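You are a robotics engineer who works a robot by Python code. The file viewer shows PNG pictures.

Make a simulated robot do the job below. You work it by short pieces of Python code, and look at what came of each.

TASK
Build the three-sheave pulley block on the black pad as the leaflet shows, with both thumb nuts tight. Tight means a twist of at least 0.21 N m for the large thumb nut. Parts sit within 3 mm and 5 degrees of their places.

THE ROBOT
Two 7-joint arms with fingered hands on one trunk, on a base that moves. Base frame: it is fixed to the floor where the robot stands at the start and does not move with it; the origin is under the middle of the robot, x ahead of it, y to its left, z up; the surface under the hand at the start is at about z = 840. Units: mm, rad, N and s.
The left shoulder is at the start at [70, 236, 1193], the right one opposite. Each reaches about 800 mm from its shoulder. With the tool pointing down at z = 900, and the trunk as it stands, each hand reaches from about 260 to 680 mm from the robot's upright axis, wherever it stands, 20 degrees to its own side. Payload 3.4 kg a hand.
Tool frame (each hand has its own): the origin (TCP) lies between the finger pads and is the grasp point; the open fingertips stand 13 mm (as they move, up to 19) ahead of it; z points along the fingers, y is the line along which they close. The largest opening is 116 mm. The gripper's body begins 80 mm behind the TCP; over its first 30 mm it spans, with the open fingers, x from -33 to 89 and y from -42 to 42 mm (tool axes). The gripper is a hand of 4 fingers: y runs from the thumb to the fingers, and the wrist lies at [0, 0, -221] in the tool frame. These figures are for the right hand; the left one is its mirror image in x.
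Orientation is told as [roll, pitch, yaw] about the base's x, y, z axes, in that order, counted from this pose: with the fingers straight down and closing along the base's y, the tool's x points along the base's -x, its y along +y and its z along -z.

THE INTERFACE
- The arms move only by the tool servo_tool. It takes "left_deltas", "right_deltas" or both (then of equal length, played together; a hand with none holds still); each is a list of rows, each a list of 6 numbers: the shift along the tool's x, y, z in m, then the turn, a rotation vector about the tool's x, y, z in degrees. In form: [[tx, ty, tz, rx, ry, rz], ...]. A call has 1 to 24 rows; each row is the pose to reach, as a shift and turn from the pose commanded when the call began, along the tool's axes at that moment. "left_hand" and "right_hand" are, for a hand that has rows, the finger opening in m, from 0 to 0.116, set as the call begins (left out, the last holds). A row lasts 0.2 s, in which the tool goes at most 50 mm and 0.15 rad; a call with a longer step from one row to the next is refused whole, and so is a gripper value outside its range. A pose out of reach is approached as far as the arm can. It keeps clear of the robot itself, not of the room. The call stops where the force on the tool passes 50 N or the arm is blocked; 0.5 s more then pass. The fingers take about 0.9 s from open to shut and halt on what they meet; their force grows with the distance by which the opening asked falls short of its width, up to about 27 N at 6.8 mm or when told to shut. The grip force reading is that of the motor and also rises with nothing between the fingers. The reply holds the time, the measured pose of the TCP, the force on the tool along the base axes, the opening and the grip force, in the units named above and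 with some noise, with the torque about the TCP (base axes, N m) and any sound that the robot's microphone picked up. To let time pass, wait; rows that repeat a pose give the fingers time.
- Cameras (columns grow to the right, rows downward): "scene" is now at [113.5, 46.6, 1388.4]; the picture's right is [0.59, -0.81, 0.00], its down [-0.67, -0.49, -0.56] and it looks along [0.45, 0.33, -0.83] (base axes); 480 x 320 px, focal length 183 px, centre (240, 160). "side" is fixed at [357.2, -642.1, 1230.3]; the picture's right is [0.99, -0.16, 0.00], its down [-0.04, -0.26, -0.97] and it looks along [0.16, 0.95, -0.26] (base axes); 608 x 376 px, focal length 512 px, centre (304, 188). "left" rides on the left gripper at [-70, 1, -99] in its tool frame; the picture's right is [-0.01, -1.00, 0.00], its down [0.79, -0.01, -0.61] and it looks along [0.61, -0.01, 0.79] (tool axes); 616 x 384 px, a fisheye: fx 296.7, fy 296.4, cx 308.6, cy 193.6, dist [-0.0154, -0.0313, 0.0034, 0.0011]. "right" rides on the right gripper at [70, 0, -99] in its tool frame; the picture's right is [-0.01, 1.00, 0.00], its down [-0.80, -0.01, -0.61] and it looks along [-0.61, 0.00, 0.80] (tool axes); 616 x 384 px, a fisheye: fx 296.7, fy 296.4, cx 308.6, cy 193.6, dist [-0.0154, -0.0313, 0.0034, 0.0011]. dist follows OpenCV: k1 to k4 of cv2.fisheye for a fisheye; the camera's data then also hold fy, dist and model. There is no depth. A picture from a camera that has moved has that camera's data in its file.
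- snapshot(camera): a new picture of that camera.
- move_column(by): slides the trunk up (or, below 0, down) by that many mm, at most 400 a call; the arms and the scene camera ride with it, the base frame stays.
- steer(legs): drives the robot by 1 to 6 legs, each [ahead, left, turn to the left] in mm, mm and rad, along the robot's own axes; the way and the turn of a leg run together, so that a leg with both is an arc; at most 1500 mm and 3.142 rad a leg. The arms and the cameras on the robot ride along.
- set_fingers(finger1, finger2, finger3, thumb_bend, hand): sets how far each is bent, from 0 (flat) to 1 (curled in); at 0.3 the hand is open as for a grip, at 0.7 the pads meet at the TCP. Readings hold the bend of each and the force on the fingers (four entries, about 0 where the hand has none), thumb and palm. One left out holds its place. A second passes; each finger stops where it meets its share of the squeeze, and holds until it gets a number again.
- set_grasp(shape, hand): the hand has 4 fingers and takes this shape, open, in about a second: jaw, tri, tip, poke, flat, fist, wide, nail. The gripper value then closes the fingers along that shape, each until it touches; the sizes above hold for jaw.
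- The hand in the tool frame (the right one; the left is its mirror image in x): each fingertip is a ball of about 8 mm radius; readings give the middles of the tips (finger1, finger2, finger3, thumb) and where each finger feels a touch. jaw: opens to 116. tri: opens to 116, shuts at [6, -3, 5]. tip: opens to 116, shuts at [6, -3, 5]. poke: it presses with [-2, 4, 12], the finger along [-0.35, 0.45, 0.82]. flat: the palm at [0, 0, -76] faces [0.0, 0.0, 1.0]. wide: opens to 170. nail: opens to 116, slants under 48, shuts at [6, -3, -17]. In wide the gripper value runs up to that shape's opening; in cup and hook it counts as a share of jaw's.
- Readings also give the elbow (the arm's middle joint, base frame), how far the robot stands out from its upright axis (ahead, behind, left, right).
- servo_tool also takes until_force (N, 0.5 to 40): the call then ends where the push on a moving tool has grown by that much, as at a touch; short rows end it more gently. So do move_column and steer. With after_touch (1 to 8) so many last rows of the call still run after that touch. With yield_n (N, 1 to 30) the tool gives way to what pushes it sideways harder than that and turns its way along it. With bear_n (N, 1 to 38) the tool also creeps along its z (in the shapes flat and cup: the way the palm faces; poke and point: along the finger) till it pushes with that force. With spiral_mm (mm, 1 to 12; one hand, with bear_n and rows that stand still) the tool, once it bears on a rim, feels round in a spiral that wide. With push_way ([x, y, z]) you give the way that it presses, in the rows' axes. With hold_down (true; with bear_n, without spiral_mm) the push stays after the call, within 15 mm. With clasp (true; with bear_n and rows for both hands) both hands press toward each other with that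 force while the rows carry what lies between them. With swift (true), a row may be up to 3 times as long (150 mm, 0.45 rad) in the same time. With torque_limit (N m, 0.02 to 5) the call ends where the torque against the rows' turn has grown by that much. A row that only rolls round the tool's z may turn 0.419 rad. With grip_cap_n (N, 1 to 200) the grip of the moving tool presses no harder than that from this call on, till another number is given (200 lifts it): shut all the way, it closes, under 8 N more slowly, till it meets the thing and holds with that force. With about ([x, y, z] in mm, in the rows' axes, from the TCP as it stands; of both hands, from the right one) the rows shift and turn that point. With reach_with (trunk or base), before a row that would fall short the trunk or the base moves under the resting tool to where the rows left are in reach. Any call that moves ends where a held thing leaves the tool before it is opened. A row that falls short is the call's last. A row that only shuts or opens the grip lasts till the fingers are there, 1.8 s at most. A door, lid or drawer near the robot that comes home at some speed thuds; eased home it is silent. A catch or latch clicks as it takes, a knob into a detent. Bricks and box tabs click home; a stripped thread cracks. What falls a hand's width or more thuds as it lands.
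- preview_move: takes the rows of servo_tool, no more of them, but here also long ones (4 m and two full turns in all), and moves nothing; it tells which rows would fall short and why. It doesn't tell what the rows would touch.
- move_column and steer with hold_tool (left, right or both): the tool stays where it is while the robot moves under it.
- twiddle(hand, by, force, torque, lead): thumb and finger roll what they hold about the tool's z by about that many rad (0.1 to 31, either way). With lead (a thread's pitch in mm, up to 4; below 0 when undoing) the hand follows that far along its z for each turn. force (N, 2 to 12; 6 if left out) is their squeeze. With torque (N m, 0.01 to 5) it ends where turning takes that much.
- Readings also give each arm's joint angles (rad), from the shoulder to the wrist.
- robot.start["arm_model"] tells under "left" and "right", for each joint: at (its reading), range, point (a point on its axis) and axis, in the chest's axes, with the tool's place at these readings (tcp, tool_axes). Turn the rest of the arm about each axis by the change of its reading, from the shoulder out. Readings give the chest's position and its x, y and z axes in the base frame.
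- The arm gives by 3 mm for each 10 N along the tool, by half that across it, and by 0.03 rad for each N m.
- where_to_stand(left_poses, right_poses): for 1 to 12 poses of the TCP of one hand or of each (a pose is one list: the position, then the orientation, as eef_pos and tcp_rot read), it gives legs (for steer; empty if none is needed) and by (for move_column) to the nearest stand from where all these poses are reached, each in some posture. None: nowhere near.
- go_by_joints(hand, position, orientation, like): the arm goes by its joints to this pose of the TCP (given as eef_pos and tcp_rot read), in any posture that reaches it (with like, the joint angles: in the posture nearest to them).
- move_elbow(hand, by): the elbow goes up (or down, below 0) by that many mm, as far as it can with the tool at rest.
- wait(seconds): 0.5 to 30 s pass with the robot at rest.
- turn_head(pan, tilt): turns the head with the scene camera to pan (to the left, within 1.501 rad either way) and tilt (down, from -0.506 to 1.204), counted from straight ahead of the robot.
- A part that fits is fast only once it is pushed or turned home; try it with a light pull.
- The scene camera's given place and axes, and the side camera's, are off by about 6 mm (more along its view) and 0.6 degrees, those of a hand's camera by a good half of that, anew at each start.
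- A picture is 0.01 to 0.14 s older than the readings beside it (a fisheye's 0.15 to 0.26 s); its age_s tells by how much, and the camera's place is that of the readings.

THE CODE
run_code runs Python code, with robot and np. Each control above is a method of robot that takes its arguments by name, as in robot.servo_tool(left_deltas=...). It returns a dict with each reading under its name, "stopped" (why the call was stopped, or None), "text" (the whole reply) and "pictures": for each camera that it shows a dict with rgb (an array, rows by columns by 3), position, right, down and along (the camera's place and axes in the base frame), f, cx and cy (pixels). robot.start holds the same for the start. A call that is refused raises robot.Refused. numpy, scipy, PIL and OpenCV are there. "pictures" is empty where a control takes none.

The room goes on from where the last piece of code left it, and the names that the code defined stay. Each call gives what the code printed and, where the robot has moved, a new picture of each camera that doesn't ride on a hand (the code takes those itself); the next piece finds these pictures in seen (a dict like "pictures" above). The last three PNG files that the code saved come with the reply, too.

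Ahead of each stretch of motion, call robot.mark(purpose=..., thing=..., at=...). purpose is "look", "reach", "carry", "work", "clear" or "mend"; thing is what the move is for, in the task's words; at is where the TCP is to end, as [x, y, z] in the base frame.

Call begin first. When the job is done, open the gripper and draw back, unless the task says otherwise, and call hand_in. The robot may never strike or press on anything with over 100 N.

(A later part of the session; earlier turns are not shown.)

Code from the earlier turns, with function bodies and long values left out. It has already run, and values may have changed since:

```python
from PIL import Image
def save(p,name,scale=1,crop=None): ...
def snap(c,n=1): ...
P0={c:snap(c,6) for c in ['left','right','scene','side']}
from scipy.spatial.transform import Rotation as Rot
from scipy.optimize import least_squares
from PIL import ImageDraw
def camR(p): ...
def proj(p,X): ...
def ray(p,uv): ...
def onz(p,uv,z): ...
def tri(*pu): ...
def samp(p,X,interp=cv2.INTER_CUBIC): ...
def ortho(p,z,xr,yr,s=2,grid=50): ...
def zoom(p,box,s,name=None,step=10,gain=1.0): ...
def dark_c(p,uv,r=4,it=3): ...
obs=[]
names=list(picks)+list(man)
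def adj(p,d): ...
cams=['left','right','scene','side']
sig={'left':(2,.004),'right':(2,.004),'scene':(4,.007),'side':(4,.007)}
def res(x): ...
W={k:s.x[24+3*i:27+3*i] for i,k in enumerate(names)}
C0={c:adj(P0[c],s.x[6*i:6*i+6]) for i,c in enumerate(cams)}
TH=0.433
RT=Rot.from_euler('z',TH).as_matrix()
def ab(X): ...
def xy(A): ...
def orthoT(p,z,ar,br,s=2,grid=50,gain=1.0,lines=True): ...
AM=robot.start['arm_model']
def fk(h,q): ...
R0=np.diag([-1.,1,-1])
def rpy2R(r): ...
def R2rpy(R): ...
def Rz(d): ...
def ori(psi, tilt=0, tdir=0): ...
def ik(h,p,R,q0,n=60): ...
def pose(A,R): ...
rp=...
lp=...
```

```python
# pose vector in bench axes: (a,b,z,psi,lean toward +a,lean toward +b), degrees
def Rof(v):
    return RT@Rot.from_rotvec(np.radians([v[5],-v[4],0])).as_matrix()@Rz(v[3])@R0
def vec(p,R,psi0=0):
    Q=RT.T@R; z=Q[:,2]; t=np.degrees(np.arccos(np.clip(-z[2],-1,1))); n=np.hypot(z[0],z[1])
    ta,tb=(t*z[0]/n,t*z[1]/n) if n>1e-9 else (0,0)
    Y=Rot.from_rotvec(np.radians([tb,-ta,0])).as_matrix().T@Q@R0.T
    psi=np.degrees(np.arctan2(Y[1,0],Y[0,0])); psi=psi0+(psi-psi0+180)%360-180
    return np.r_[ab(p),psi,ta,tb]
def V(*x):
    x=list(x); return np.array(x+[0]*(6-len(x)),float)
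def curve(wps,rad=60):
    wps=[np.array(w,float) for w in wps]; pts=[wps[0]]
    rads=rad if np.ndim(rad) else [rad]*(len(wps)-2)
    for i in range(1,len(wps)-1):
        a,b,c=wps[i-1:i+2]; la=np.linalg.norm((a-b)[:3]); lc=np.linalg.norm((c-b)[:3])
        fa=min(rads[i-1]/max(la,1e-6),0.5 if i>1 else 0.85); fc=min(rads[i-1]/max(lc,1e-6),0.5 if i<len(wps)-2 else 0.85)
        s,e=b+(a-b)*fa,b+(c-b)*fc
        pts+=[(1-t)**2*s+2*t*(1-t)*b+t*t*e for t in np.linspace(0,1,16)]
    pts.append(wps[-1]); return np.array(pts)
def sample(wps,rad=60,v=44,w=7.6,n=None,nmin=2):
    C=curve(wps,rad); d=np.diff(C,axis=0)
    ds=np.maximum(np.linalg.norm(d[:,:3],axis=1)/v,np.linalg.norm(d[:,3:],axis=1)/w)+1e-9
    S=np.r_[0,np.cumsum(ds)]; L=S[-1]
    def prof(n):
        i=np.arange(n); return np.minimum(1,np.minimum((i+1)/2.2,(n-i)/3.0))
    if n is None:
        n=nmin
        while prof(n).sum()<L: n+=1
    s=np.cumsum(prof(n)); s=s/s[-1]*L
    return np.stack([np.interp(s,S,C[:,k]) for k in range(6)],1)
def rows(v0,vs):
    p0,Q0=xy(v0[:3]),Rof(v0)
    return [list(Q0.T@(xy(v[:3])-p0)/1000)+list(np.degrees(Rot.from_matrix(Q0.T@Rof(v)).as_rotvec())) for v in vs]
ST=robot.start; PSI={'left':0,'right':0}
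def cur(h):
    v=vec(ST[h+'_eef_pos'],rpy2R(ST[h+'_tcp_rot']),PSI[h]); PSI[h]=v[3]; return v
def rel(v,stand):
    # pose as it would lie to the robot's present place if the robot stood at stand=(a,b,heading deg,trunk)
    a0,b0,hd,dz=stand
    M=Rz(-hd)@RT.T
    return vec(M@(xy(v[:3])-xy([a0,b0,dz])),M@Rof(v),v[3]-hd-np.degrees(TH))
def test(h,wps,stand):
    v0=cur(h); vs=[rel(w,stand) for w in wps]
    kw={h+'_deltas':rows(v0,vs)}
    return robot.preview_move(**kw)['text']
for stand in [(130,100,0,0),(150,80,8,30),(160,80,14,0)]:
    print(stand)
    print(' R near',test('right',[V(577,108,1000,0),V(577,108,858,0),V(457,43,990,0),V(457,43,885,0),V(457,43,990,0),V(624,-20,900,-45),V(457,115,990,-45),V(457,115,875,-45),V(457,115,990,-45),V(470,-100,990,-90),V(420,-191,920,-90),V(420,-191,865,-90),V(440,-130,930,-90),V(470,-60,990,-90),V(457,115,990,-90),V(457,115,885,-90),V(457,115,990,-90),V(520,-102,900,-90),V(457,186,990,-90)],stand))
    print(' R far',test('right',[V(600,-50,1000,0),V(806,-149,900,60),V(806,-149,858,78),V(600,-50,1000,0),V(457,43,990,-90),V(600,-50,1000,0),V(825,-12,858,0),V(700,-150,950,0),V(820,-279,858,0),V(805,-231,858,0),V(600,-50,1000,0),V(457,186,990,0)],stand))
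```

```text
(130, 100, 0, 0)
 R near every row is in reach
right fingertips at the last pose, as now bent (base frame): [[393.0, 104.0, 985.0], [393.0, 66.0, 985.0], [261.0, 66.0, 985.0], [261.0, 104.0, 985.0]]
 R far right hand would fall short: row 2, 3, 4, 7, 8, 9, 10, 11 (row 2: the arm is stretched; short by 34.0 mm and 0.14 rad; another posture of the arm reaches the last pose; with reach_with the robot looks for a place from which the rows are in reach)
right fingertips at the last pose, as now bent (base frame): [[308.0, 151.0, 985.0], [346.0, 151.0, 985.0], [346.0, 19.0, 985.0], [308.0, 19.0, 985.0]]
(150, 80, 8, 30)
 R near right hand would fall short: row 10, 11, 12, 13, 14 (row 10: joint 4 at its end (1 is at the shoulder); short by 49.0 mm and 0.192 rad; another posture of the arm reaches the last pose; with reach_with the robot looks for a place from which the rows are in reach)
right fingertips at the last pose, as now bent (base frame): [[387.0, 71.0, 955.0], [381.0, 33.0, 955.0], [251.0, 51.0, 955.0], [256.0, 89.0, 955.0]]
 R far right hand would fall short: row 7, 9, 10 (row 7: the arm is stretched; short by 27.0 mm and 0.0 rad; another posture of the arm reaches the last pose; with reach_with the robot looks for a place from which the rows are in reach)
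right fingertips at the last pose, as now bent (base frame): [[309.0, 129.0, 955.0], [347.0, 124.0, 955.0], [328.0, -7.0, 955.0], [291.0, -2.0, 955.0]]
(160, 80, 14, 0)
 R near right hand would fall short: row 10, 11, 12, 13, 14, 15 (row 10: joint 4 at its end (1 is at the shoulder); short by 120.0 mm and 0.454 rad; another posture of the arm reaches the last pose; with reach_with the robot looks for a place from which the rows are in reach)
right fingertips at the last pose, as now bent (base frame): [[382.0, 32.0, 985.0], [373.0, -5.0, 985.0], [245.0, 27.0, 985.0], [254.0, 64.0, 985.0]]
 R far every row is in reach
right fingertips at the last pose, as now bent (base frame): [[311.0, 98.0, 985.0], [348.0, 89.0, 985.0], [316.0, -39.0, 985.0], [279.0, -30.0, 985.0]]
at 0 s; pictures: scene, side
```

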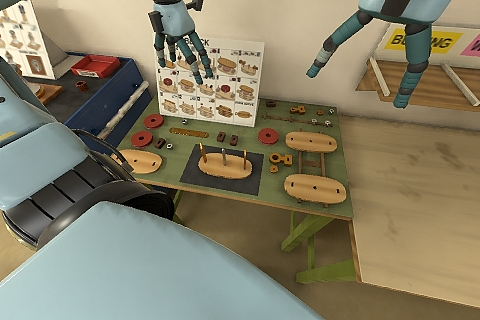

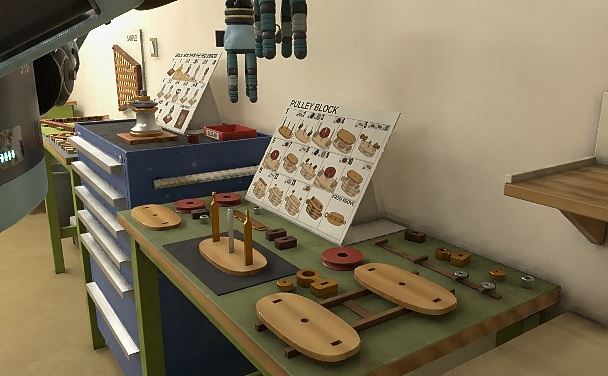

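```python
print(test('left',[V(586,163,1000,0),V(586,163,858,0),V(457,186,990,0),V(457,186,885,0),V(457,186,990,0),V(499,342,900,60),V(499,342,858,90),V(457,115,990,90),V(457,115,870,90),V(457,115,990,90),V(637,333,858,180)],(120,100,0,0)))
LOG=[]
def upd(r,show=True):
    global ST
    if 'left_eef_pos' in r: ST=r
    LOG.append({k:v for k,v in r.items() if k!='pictures'})
    return r
def stat(h):
    v=cur(h)
    print(h,'t',ST.get('clock'),np.round(v,1),'F',np.round(ab(ST[h+'_ft_force']),1),'T',np.round(ab(ST[h+'_ft_torque']),2),'w',ST[h+'_width'],'g',ST[h+'_grip_force'],'stop',ST['stopped'])
def mark(purpose,thing,v): robot.mark(purpose=purpose,thing=thing,at=[float(x) for x in np.round(xy(v[:3]),1)])
def drive(a,b,hd,**kw):
    x,y,t=ST['robot x, y, heading']; T=xy([a,b,0])[:2]; dt=TH+np.radians(hd)-t
    d=Rz(-np.degrees(t+dt/2))[:2,:2]@(T-[x,y])/np.sinc(dt/2/np.pi)
    return upd(robot.steer(legs=[[float(d[0]),float(d[1]),float(dt)]],**kw))
mark('reach','spacers for the first layer',V(556,151,1232))
r=drive(120,100,0); print(r['text'])
mark('look','pulley block on the black pad',cur('right'))
r=upd(robot.turn_head(pan=0.0,tilt=1.05))
print(ab(list(ST['robot x, y, heading'][:2])+[0])); stat('left'); stat('right')
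P1={c:snap(c,4) for c in ['left','right','scene','side']}
save(P1['left'],'l.png',2); save(P1['right'],'r.png',2); save(P1['scene'],'s.png',3)
```

```text
left hand would fall short: row 1, 2, 3, 4, 5, 6, 8, 9, 10, 11 (row 1: the arm would meet the other arm; short by 113.0 mm and 0.0 rad; another posture of the arm reaches the last pose; with reach_with the robot looks for a place from which the rows are in reach)
left fingertips at the last pose, as now bent (base frame): [[497.0, 166.0, 853.0], [535.0, 166.0, 853.0], [535.0, 298.0, 853.0], [497.0, 298.0, 853.0]]
clock: 2.2
left_eef_pos: [245.0, 702.8, 1145.3]
left_tcp_rot: [-0.006, 0.003, 0.448]
left_ft_force: [1.2, 0.3, 0.1]
left_ft_torque: [0.03, 0.0, 0.0]
left_width: 116.0
left_grip_force: 0.0
left_shape: jaw
left_bend: [0.3, 0.3, 0.3, 0.3]
left_finger forces: [0.0, 0.0, 0.1, 0.0, 0.0, 0.1]
left_fingertips: [[-19.6, 66.0, 4.8], [19.5, 66.0, 3.9], [19.9, -66.3, 5.0], [-18.9, -65.9, 5.3]]
left_joint angles: [-0.01, 2.115, 0.161, 1.726, -1.009, 1.614, -1.354]
left_elbow: [-45.4, 605.5, 1338.9]
right_eef_pos: [438.8, 377.2, 1231.7]
right_tcp_rot: [-0.007, 0.0, 0.446]
right_ft_force: [0.0, -0.5, 0.4]
right_ft_torque: [-0.01, 0.01, 0.01]
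right_width: 115.8
right_grip_force: 0.2
right_shape: jaw
right_bend: [0.3, 0.3, 0.3, 0.3]
right_finger forces: [0.1, 0.1, 0.0, 0.1, 0.1, 0.0]
right_fingertips: [[18.4, 65.8, 4.9], [-18.8, 66.4, 5.7], [-18.7, -65.1, 5.1], [19.2, -66.5, 5.1]]
right_joint angles: [2.018, -0.052, -1.279, 1.028, 1.845, -2.012, -0.363]
right_elbow: [432.6, 97.2, 1319.6]
trunk travel left (down, up): [-700.0, 240.0]
robot x, y, heading: [66.6, 139.2, 0.449]
stands out: [500.0, 263.0, 542.0, 289.0]
chest position: [68.7, 145.7, 1194.0]
chest axes: [[0.9012, 0.4334, -0.0029], [-0.4334, 0.9012, -0.0032], [0.0013, 0.0042, 1.0]]
head pan, tilt: [0.634, 0.972]
[118.95206505  98.36633682   0.        ]
left t 3.6 [ 5.1640e+02  5.3190e+02  1.1443e+03  9.0000e-01 -1.0000e-01 -2.0000e-01] F [0.6 0.1 0.3] T [ 0.    0.   -0.03] w 116.0 g 0.1 stop None
right t 3.6 [ 5.5710e+02  1.5610e+02  1.2334e+03  8.0000e-01  0.0000e+00 -1.0000e-01] F [0.4 0.  0.7] T [-0.   -0.01 -0.02] w 115.8 g 0.2 stop None
at 4 s; pictures: scene, side, l.png, r.png, s.png
```

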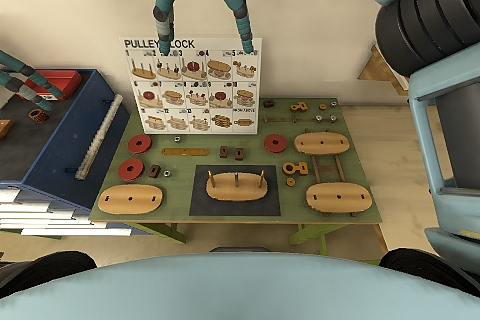

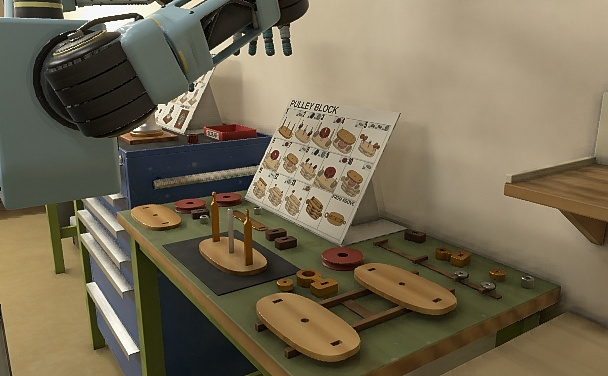

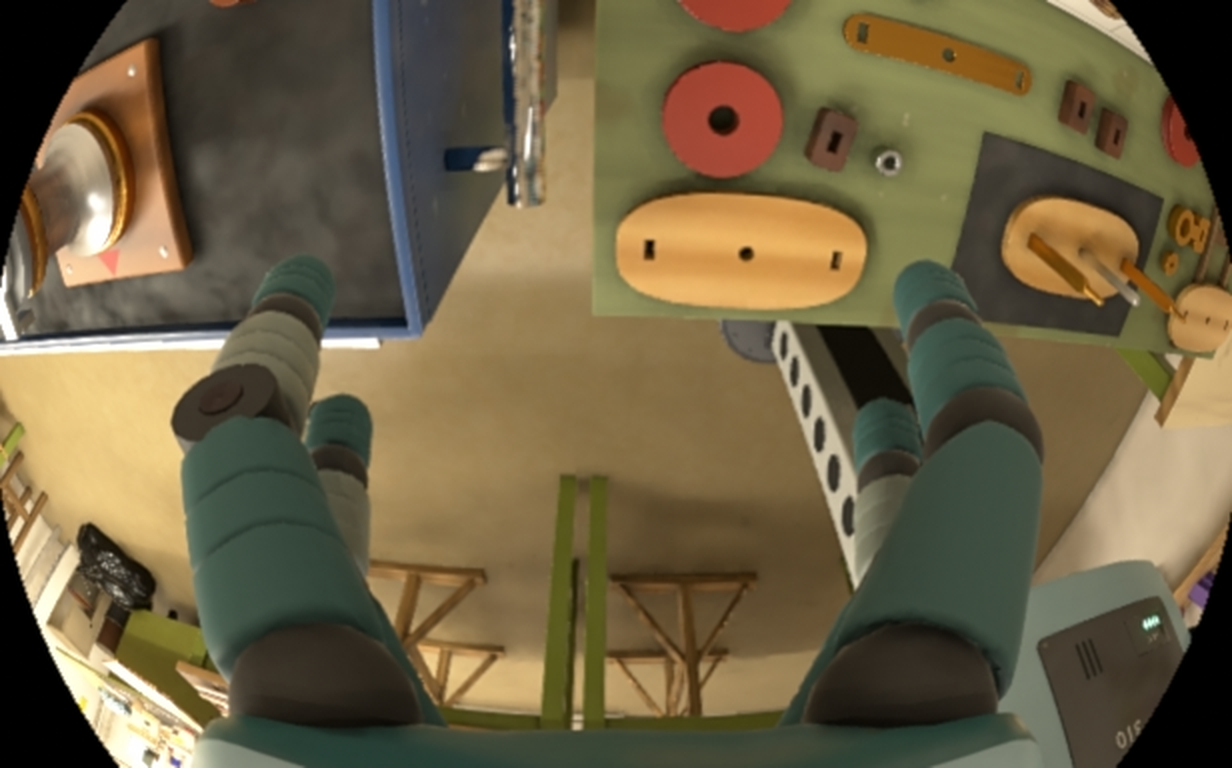

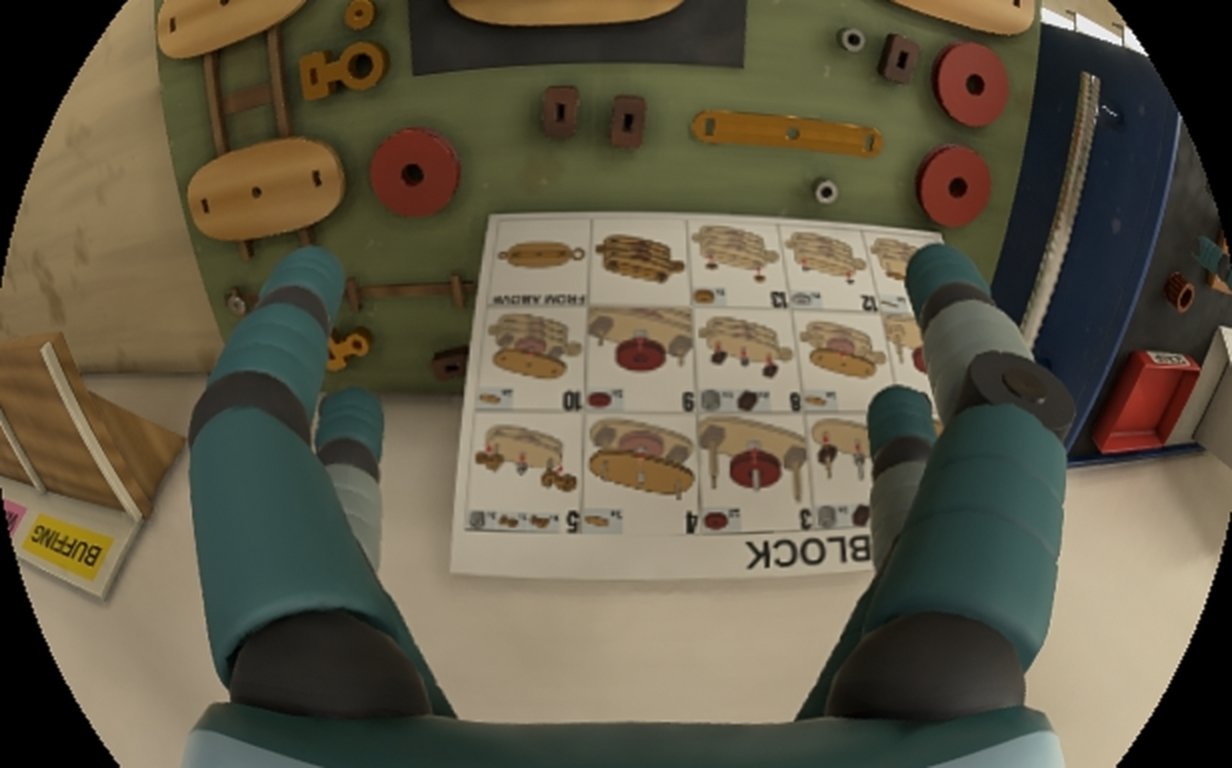

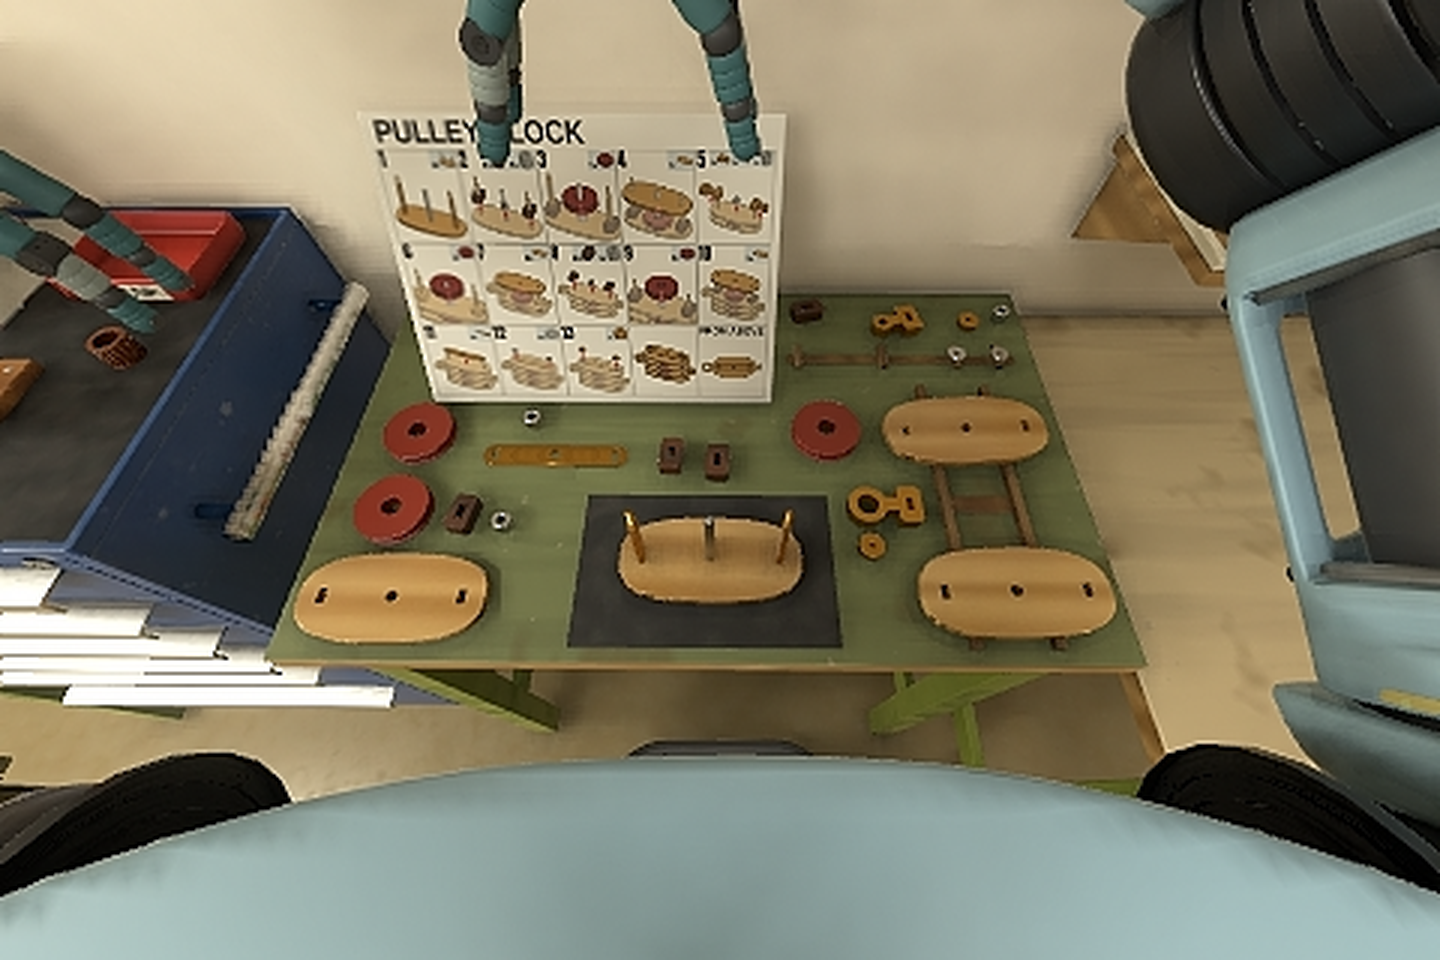

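```python
def leaf(p,s=3.2,gain=1.3):
    BL,BR,TL=np.array([672,467,841.]),np.array([672,43,841.]),np.array([820,467,1105.])
    w,hh=424,302
    u=(np.arange(int(w*s))/s/w)[None,:,None]; v=(1-np.arange(int(hh*s))/s/hh)[:,None,None]
    return Image.fromarray(np.clip(samp(p,xy(BL+u*(BR-BL)+v*(TL-BL)))*gain,0,255).astype(np.uint8))
leaf(P1['right']).save('a.png')
rs=[robot.snapshot(camera='right') for i in range(8)]
print(rs[0].keys(), rs[0]['text'])
print(np.array([np.r_[r['pictures']['right']['position'],r['pictures']['right']['along']] for r in rs]))
```

```text
dict_keys(['stopped', 'text', 'taken', 'pictures']) taken
[[ 3.7490e+02  3.4700e+02  1.3309e+03  5.5060e-01  2.5440e-01 -7.9510e-01]
 [ 3.7490e+02  3.4700e+02  1.3309e+03  5.5060e-01  2.5440e-01 -7.9510e-01]
 [ 3.7490e+02  3.4700e+02  1.3309e+03  5.5060e-01  2.5440e-01 -7.9510e-01]
 [ 3.7490e+02  3.4700e+02  1.3309e+03  5.5060e-01  2.5440e-01 -7.9510e-01]
 [ 3.7490e+02  3.4700e+02  1.3309e+03  5.5060e-01  2.5440e-01 -7.9510e-01]
 [ 3.7490e+02  3.4700e+02  1.3309e+03  5.5060e-01  2.5440e-01 -7.9510e-01]
 [ 3.7490e+02  3.4700e+02  1.3309e+03  5.5060e-01  2.5440e-01 -7.9510e-01]
 [ 3.7490e+02  3.4700e+02  1.3309e+03  5.5060e-01  2.5440e-01 -7.9510e-01]]
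at 4 s; pictures: a.png
```

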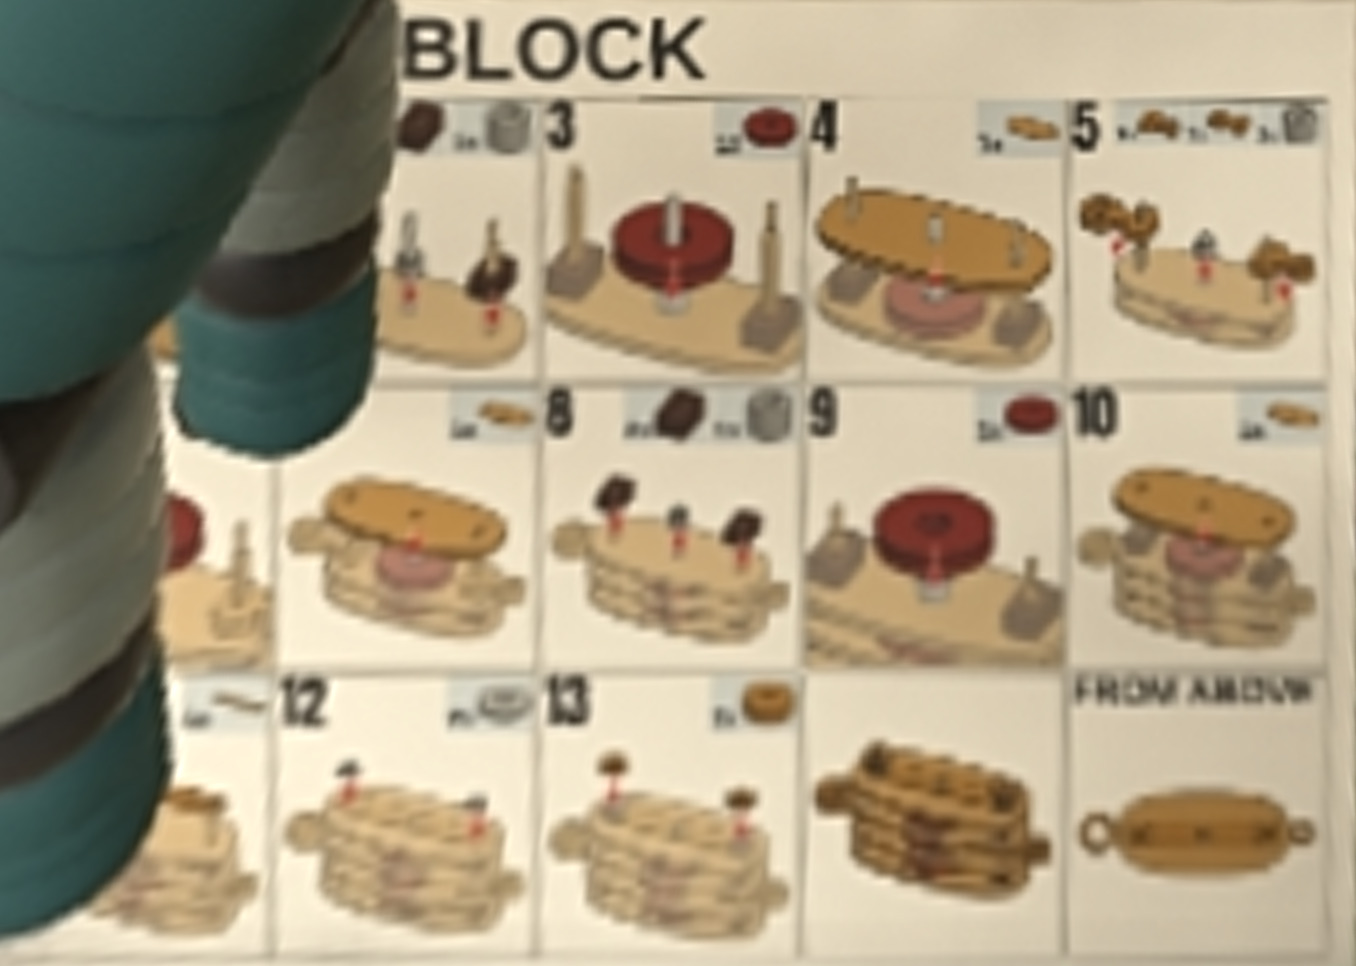

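```python
def camtool(p,S,h):
    R=rpy2R(S[h+'_tcp_rot']); return np.round(R.T@(np.asarray(p['position'])-S[h+'_eef_pos']),2), np.round(camR(p)@R,4).ravel()
for h in ['left','right']:
    print(camtool(P0[h],robot.start,h)); print(camtool(P1[h],ST,h))
CAL={c:np.zeros(6) for c in cams}
def cal(p,d=None):
    d=CAL[p['cam']] if d is None else d
    M=camR(p.get('raw',p)); U,_,Vt=np.linalg.svd(M); M=U@Vt
    raw=p.get('raw',p); q=dict(p); q['raw']=raw
    q['position']=np.asarray(raw['position'])+d[:3]@M
    M2=Rot.from_rotvec(d[3:]).as_matrix().T@M
    q['right'],q['down'],q['along']=M2
    return q
VIEWS={}
for n,Pn in (('0',P0),('1',P1)):
    for c in cams: Pn[c]['cam']=c; VIEWS[c+n]=Pn[c]
for c in cams:
    M=camR(P0[c]); CAL[c]=np.r_[M@(C0[c]['position']-P0[c]['position']),Rot.from_matrix((camR(C0[c])@np.linalg.inv(M)).T).as_rotvec()]
FT={k:ab(W[k]) for k in names}
def overlay(p,s=2,keys=None):
    p=cal(p); im=Image.fromarray(np.clip(p['rgb'],0,255).astype(np.uint8)).resize((p['rgb'].shape[1]*s,p['rgb'].shape[0]*s),Image.LANCZOS); d=ImageDraw.Draw(im)
    for k in keys or FT:
        u=proj(p,xy(FT[k]))*s
        d.line([(u[0]-4,u[1]),(u[0]+4,u[1])],fill=(0,255,255)); d.line([(u[0],u[1]-4),(u[0],u[1]+4)],fill=(0,255,255))
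    return im
overlay(P1['left']).save('a.png'); overlay(P1['right']).save('b.png'); overlay(P1['scene'],3).save('c.png')
```

```text
(array([-71.8 ,   1.47, -97.3 ]), array([-0.0102, -1.    , -0.0012,  0.7939, -0.0074, -0.608 ,  0.608 ,
       -0.0072,  0.7938]))
(array([-71.23,   2.78, -99.35]), array([-1.010e-02, -1.000e+00,  7.000e-04,  7.940e-01, -8.500e-03,
       -6.078e-01,  6.078e-01, -5.500e-03,  7.941e-01]))
(array([ 70.9 ,   1.13, -98.4 ]), array([-8.800e-03,  9.999e-01,  3.000e-04, -7.954e-01, -6.700e-03,
       -6.062e-01, -6.061e-01, -5.600e-03,  7.954e-01]))
(array([ 71.2 ,   2.33, -97.5 ]), array([-0.0087,  0.9999,  0.0022, -0.7951, -0.0055, -0.6065, -0.6065,
       -0.007 ,  0.7951]))
at 4 s; pictures: a.png, b.png, c.png
```

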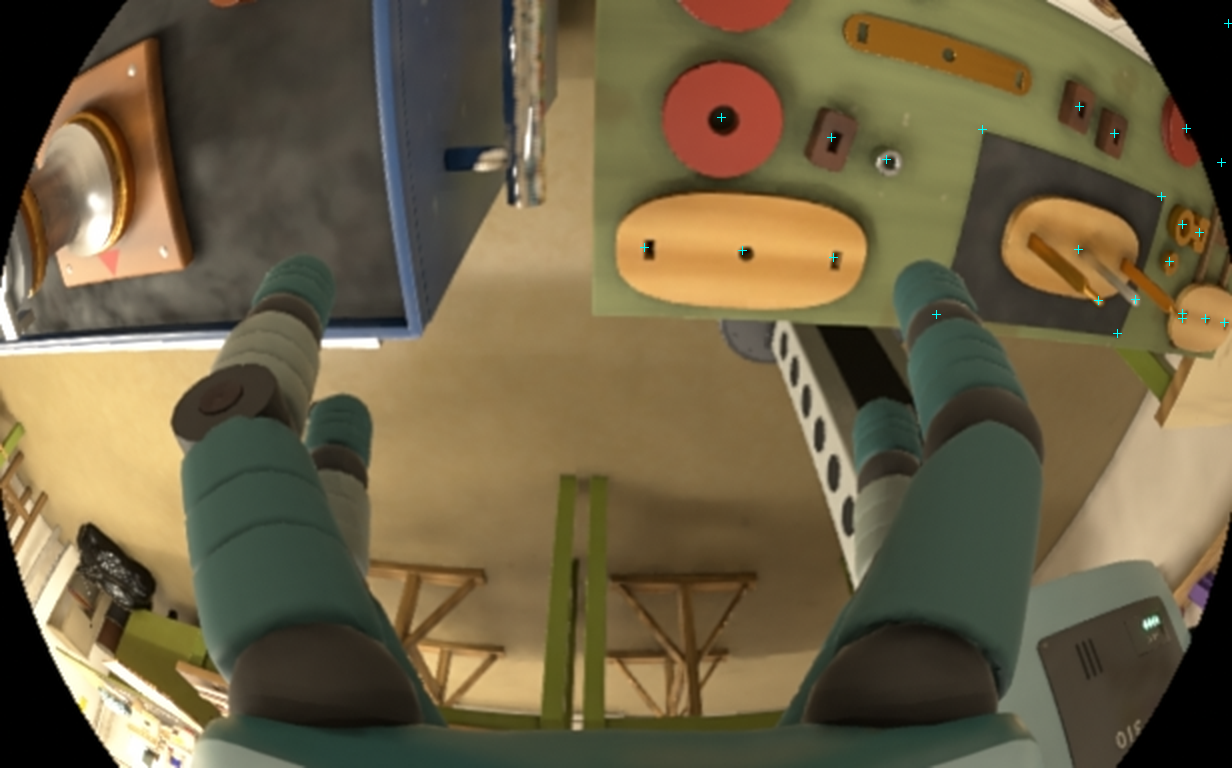

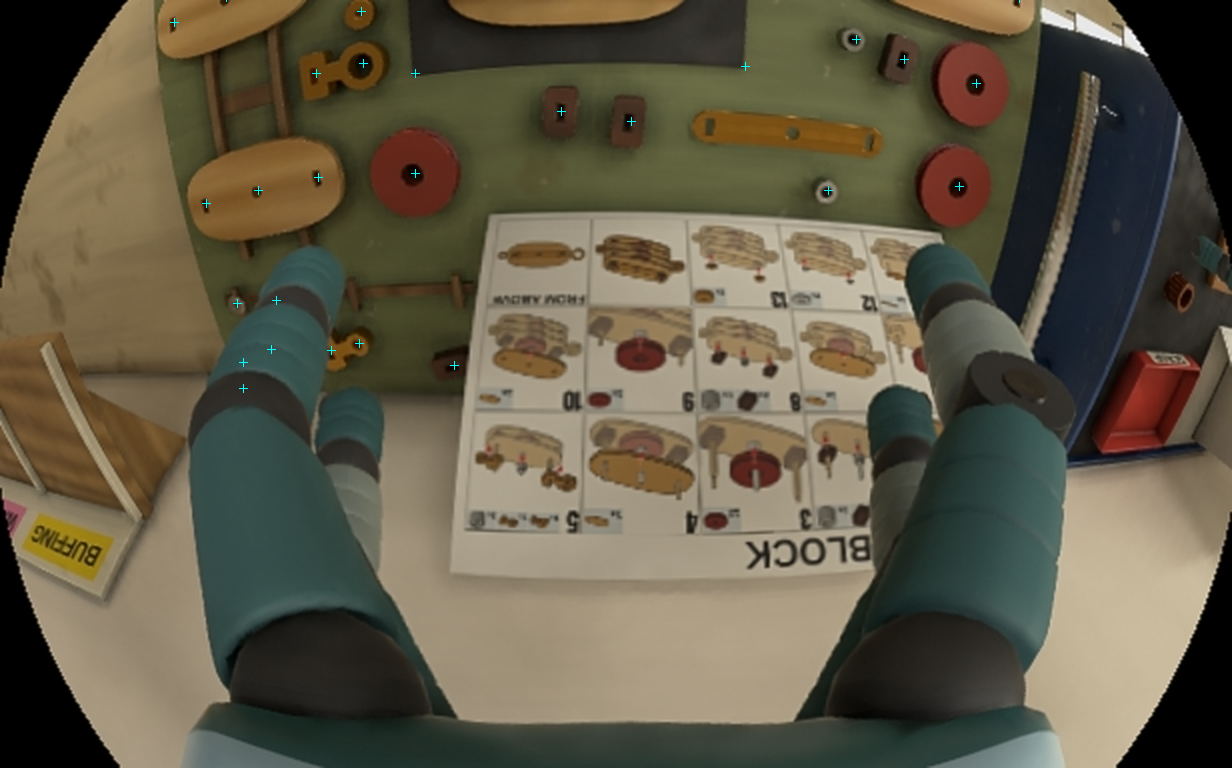

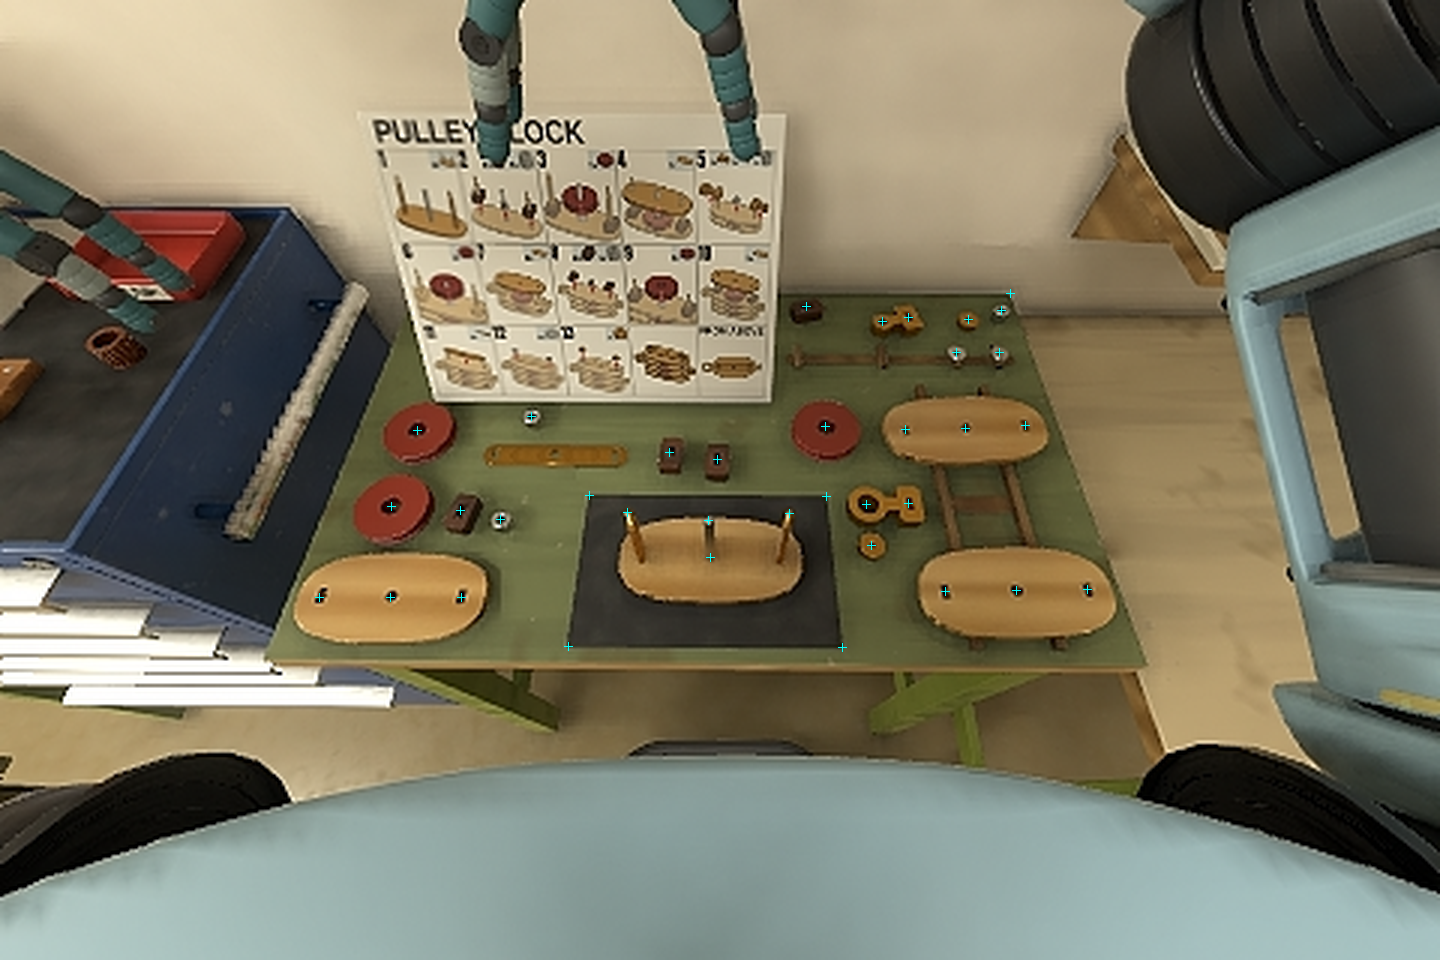

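```python
OBS=[(k,c+'0',u,s) for k,c,u,s in obs if not (k in('La','Lb') and c=='side')]
def addobs(vid,keys,r=None,s=0.5):
    p=VIEWS[vid]; q=cal(p)
    for k in keys:
        u0=proj(q,xy(FT[k])); dist=np.linalg.norm(xy(FT[k])-q['position'])
        rr=r or max(3,(14 if k.startswith(('sh','eyeLr')) else 7 if k.startswith('bu') else 10)*q['f']/dist)
        u=dark_c(p,u0,rr,4); OBS.append((k,vid,u,s))
addobs('left1',['La','Lb','Lc','shL1','spL','buL1','spM1','spM2'])
addobs('right1',['R2a','R2b','R2c','shR','spM1','spM2','buL1','buL2','spL','shL1','shL2','eyeLr','eyeLs','nutN','R1b','eyeSr'])
addobs('scene1',['La','Lb','Lc','R1a','R1b','R1c','R2b','R2c','shR','shL1','shL2','eyeLr'],s=0.5)
for k,vid,u in [('padBL','left1',(492.5,66)),('padBL','right1',(372,34.3)),('padBR','right1',(206.5,38)),('tipL','left1',(550,150.7)),('tipC','left1',(567.5,150.5))]: OBS.append((k,vid,np.array(u),0.7))
GROUPS=[['R1a','R1b','R1c','R2a','R2b','R2c'],['La','Lb','Lc'],['shR','shL1','shL2'],['spL','spM1','spM2','spF'],['buL1','buL2','buF'],['padFL','padFR','padBL','padBR'],['nutN','nutF'],['tipL','tipR'],['w1','w2'],['eyeLs','eyeLr','eyeSs','eyeSr']]
EXTRA=[]
def BA(show=True,thr=1.0):
    ks=sorted({o[0] for o in OBS}); idx={k:i for i,k in enumerate(ks)}
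    byv={}
    for k,vid,u,s in OBS: byv.setdefault(vid,[]).append((idx[k],u,s))
    byv={v:(np.array([o[0] for o in l]),np.array([o[1] for o in l]),np.array([o[2] for o in l])[:,None]) for v,l in byv.items()}
    X0=np.array([FT[k] for k in ks])
    def res(x):
        X=x[24:].reshape(-1,3); D={c:x[6*i:6*i+6] for i,c in enumerate(cams)}
        r=[((proj(cal(VIEWS[v],D[VIEWS[v]['cam']]),xy(X[i]))-u)/s).ravel() for v,(i,u,s) in byv.items()]
        r+=[D[c]/np.repeat(sig[c],3) for c in cams]
        r+=[np.diff([X[idx[k],2] for k in g if k in idx])/0.2 for g in GROUPS]
        r+=[(X-X0).ravel()/50]
        r+=[np.atleast_1d(f({k:X[i] for k,i in idx.items()},D)) for f in EXTRA]
        return np.concatenate(r)
    x0=np.r_[np.concatenate([CAL[c] for c in cams]),X0.ravel()]
    s=least_squares(res,x0,loss='soft_l1',x_scale=np.r_[np.tile([1,1,1,.003,.003,.003],4),np.ones(X0.size)],max_nfev=40)
    sd=np.sqrt(np.diag(np.linalg.inv(s.jac.T@s.jac)))
    for i,c in enumerate(cams):
        CAL[c]=s.x[6*i:6*i+6]
        if show: print(c,np.round(CAL[c]*[1,1,1,57.3,57.3,57.3],2),np.round(sd[6*i:6*i+6]*[1,1,1,57.3,57.3,57.3],2))
    for k,i in idx.items(): FT[k]=s.x[24+3*i:27+3*i]
    if show:
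        print('rms',np.sqrt(np.mean(s.fun**2)),[(k,v,np.round(proj(cal(VIEWS[v]),xy(FT[k]))-u,1).tolist()) for k,v,u,_ in OBS if np.abs(proj(cal(VIEWS[v]),xy(FT[k]))-u).max()>thr])
BA()
for k in FT: print(k,np.round(FT[k],1))
```

```text
left [ 1.41  0.03  0.67  0.26  0.01 -0.26] [1.41 1.59 1.51 0.21 0.11 0.11]
right [-0.44  0.27  2.25 -0.27 -0.45  0.01] [1.26 1.45 1.62 0.16 0.12 0.09]
scene [ 1.81 -1.23 -7.33  0.68  0.11  0.52] [2.09 2.33 1.62 0.2  0.16 0.11]
side [-0.73 -3.08  3.07 -0.08 -0.09  0.06] [2.05 2.45 2.58 0.11 0.11 0.1 ]
rms 0.5918789406710192 [('shL2', 'side0', [0.3, 1.1]), ('spM2', 'left0', [-0.1, 1.5]), ('tipC', 'right0', [-1.2, 0.2]), ('spL', 'left1', [-0.0, -1.1]), ('eyeSr', 'right1', [-1.1, 1.9])]
R1a [ 420.  -119.8  862.7]
R1c [ 421.8 -190.7  862.7]
R1b [ 423.3 -261.7  862.6]
R2a [ 615.9 -112.3  862.7]
R2c [ 619.2 -183.5  862.7]
R2b [ 622.6 -254.6  862.7]
La [415.  506.5 851.6]
Lc [415.3 435.5 851.6]
Lb [414.9 364.4 851.6]
shR [623.8 -21.2 857.7]
shL1 [514.9 463.3 857.7]
shL2 [616.7 463.5 857.8]
spL [509.4 385.2 859. ]
spM1 [586.  161.4 859. ]
spM2 [577.2 107.2 858.9]
buL1 [499.8 340.  858. ]
buL2 [637.4 331.4 858. ]
buF [ 819.5 -279.3  857.9]
nutN [473.5 -55.7 854.6]
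nutF [ 805.  -231.1  854.7]
eyeLs [ 521.4 -102.6  857.4]
eyeLr [520.6 -56.5 857.4]
eyeSs [ 806.4 -149.1  857.4]
eyeSr [ 797.2 -111.5  857.4]
w1 [ 743.1 -201.7  856.8]
w2 [ 742.8 -256.7  856.8]
spF [824.6 -13.5 858.9]
tipL [458.3 184.2 959.2]
tipR [457.8  42.6 959.3]
tipC [458.2 113.8 943.1]
baseC [458.1 113.4 854.7]
padFL [369.2 251.  843.6]
padFR [369.9 -17.2 843.6]
padBL [537.6 252.6 843.6]
padBR [537.9 -16.3 843.6]
tabBR [ 870.8 -311.   841.1]
at 4 s; pictures: none, as the robot has not moved
```

```python
CT={'left':[],'right':[]}
def orth(M):
    U,_,Vt=np.linalg.svd(M); return U@Vt
def ct_add(h,p,S):
    R=rpy2R(S[h+'_tcp_rot']); CT[h].append((R.T@(np.asarray(p['position'])-S[h+'_eef_pos']),camR(p)@R))
for h in CT: ct_add(h,P0[h],robot.start); ct_add(h,P1[h],ST)
NOM={'left':np.array([-70,1,-99.]),'right':np.array([70,0,-99.])}
def tcp_from(p):
    h=p['cam']; raw=p.get('raw',p)
    t=np.mean([c[0] for c in CT[h]],0); M=orth(np.mean([c[1] for c in CT[h]],0))
    R=orth(camR(raw)).T@M
    return np.asarray(raw['position'])-R@t,R
def look(c,n=3,vid=None):
    p=snap(c,n); p['cam']=c
    if c in CT:
        p['tips']=np.array(ST[c+'_fingertips'])
    if vid: VIEWS[vid]=p
    return p
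_ctn={'left':-1,'right':-1}
def cur(h):
    p=look(h,1)
    if _ctn[h]!=len(LOG): ct_add(h,p,ST); _ctn[h]=len(LOG)
    v=vec(*tcp_from(p),PSI[h]); PSI[h]=v[3]; return v
def plan(left=None,right=None,rad=60,v=44,w=7.6,hold=0,nmin=2):
    T={h:x for h,x in (('left',left),('right',right)) if x is not None}
    v0={h:cur(h) for h in T}
    n=max(len(sample([v0[h]]+list(T[h]),rad,v,w,nmin=nmin)) for h in T)
    out={}
    for h in T:
        vs=sample([v0[h]]+list(T[h]),rad,v,w,n=n); vs=np.vstack([vs]+[vs[-1:]]*hold)
        out[h+'_deltas']=rows(v0[h],vs)
    return out,T
def move(left=None,right=None,lw=None,rw=None,rad=60,v=44,w=7.6,hold=0,nmin=2,check=True,**kw):
    a,T=plan(left,right,rad,v,w,hold,nmin)
    if check:
        t=robot.preview_move(**a)['text']
        if 'fall short' in t: raise Exception(t)
    if lw is not None: a['left_hand']=lw/1000
    if rw is not None: a['right_hand']=rw/1000
    r=upd(robot.servo_tool(**a,**kw))
    for h in T:
        if not r['stopped']: PSI[h]=T[h][-1][3]
        stat(h)
    ex=[l for l in r['text'].split('\n') if not l.startswith(('left_','right_','clock','trunk t','robot x','stands','chest','head p'))]
    if ex: print(ex)
    return r
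def at(A,psi,off,ta=0,tb=0):
    # TCP pose that puts tool point off at bench point A
    v=V(0,0,0,psi,ta,tb); v[:3]=np.asarray(A,float)-ab(Rof(v)@np.asarray(off,float)); return v
tgt=at([577.2,107.2,895],0,[6,-3,5])
mark('reach','spacer',tgt)
r=upd(robot.set_grasp(shape='tip',hand='right')); print(r['right_fingertips'],r['right_bend'])
r=move(right=[tgt+V(0,0,70),tgt],rw=42)
print(r['right_fingertips'],r['right_bend'],r['right_joint angles'],r['right_elbow'])
p=look('right',3,'right2'); overlay(p).save('a.png')
q=look('side',3); zoom(q,(180,60,400,300),5,'b.png',20,1.2)
```

```text
[[18.4, 65.8, 4.9], [-18.8, 66.4, 5.7], [-18.7, -65.1, 5.1], [19.2, -66.5, 5.1]] [0.3, 0.3, 0.3, 0.3]
right t 7.7 [ 5.809e+02  1.080e+02  8.995e+02  3.000e-01  1.000e-01 -2.000e-01] F [-0.5 -0.6 -0.4] T [-0.01 -0.   -0.02] w 41.3 g 0.1 stop None
["right joints allow a turn about the tool's z of: [3.316, -2.618]"]
[[17.9, 29.0, 4.7], [-18.9, 29.4, 5.9], [-19.0, -28.6, 4.1], [18.7, -28.7, 5.7]] [0.56, 0.56, 0.56, 0.56] [1.529, 0.248, -1.735, 1.513, 1.536, -1.396, -0.288] [495.8, 41.1, 1173.1]
at 8 s; pictures: scene, side, a.png, b.png
```

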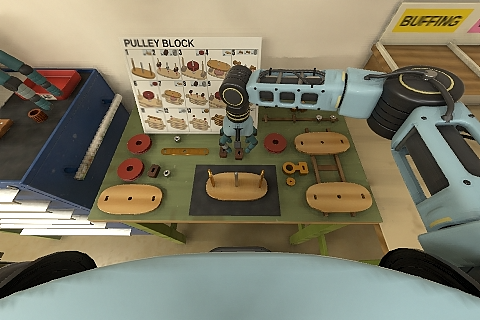

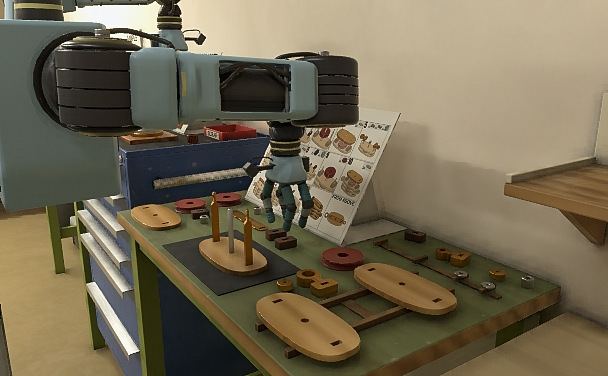

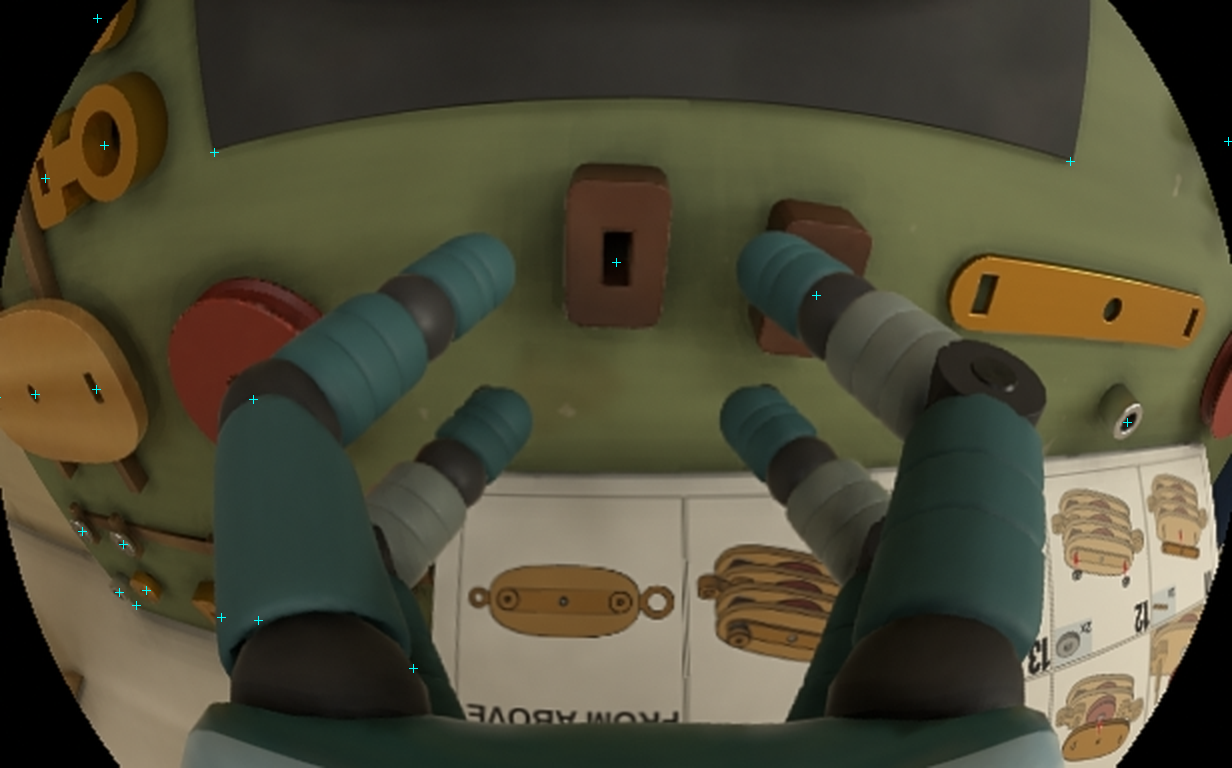

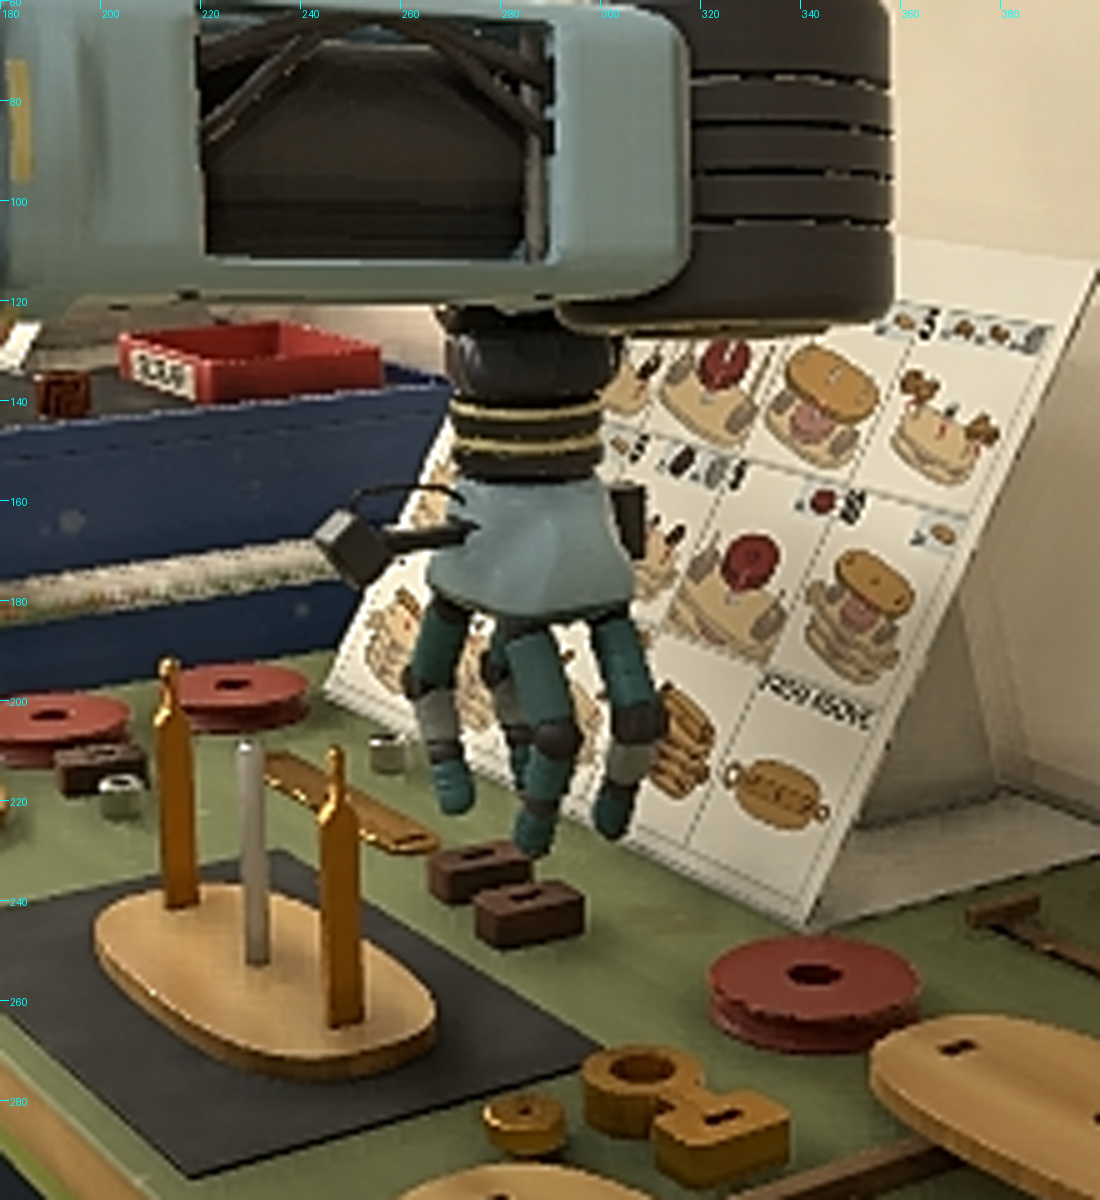

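```python
p=VIEWS['right2']
orthoT(cal(p),858.5,(545,615),(75,140),12,5,1.6).save('a.png')
orthoT(cal(p),846,(560,620),(200,400),6,10,1.2).save('b.png')
leaf(cal(p)).save('c.png')
```

```text
at 8 s; pictures: a.png, b.png, c.png
```

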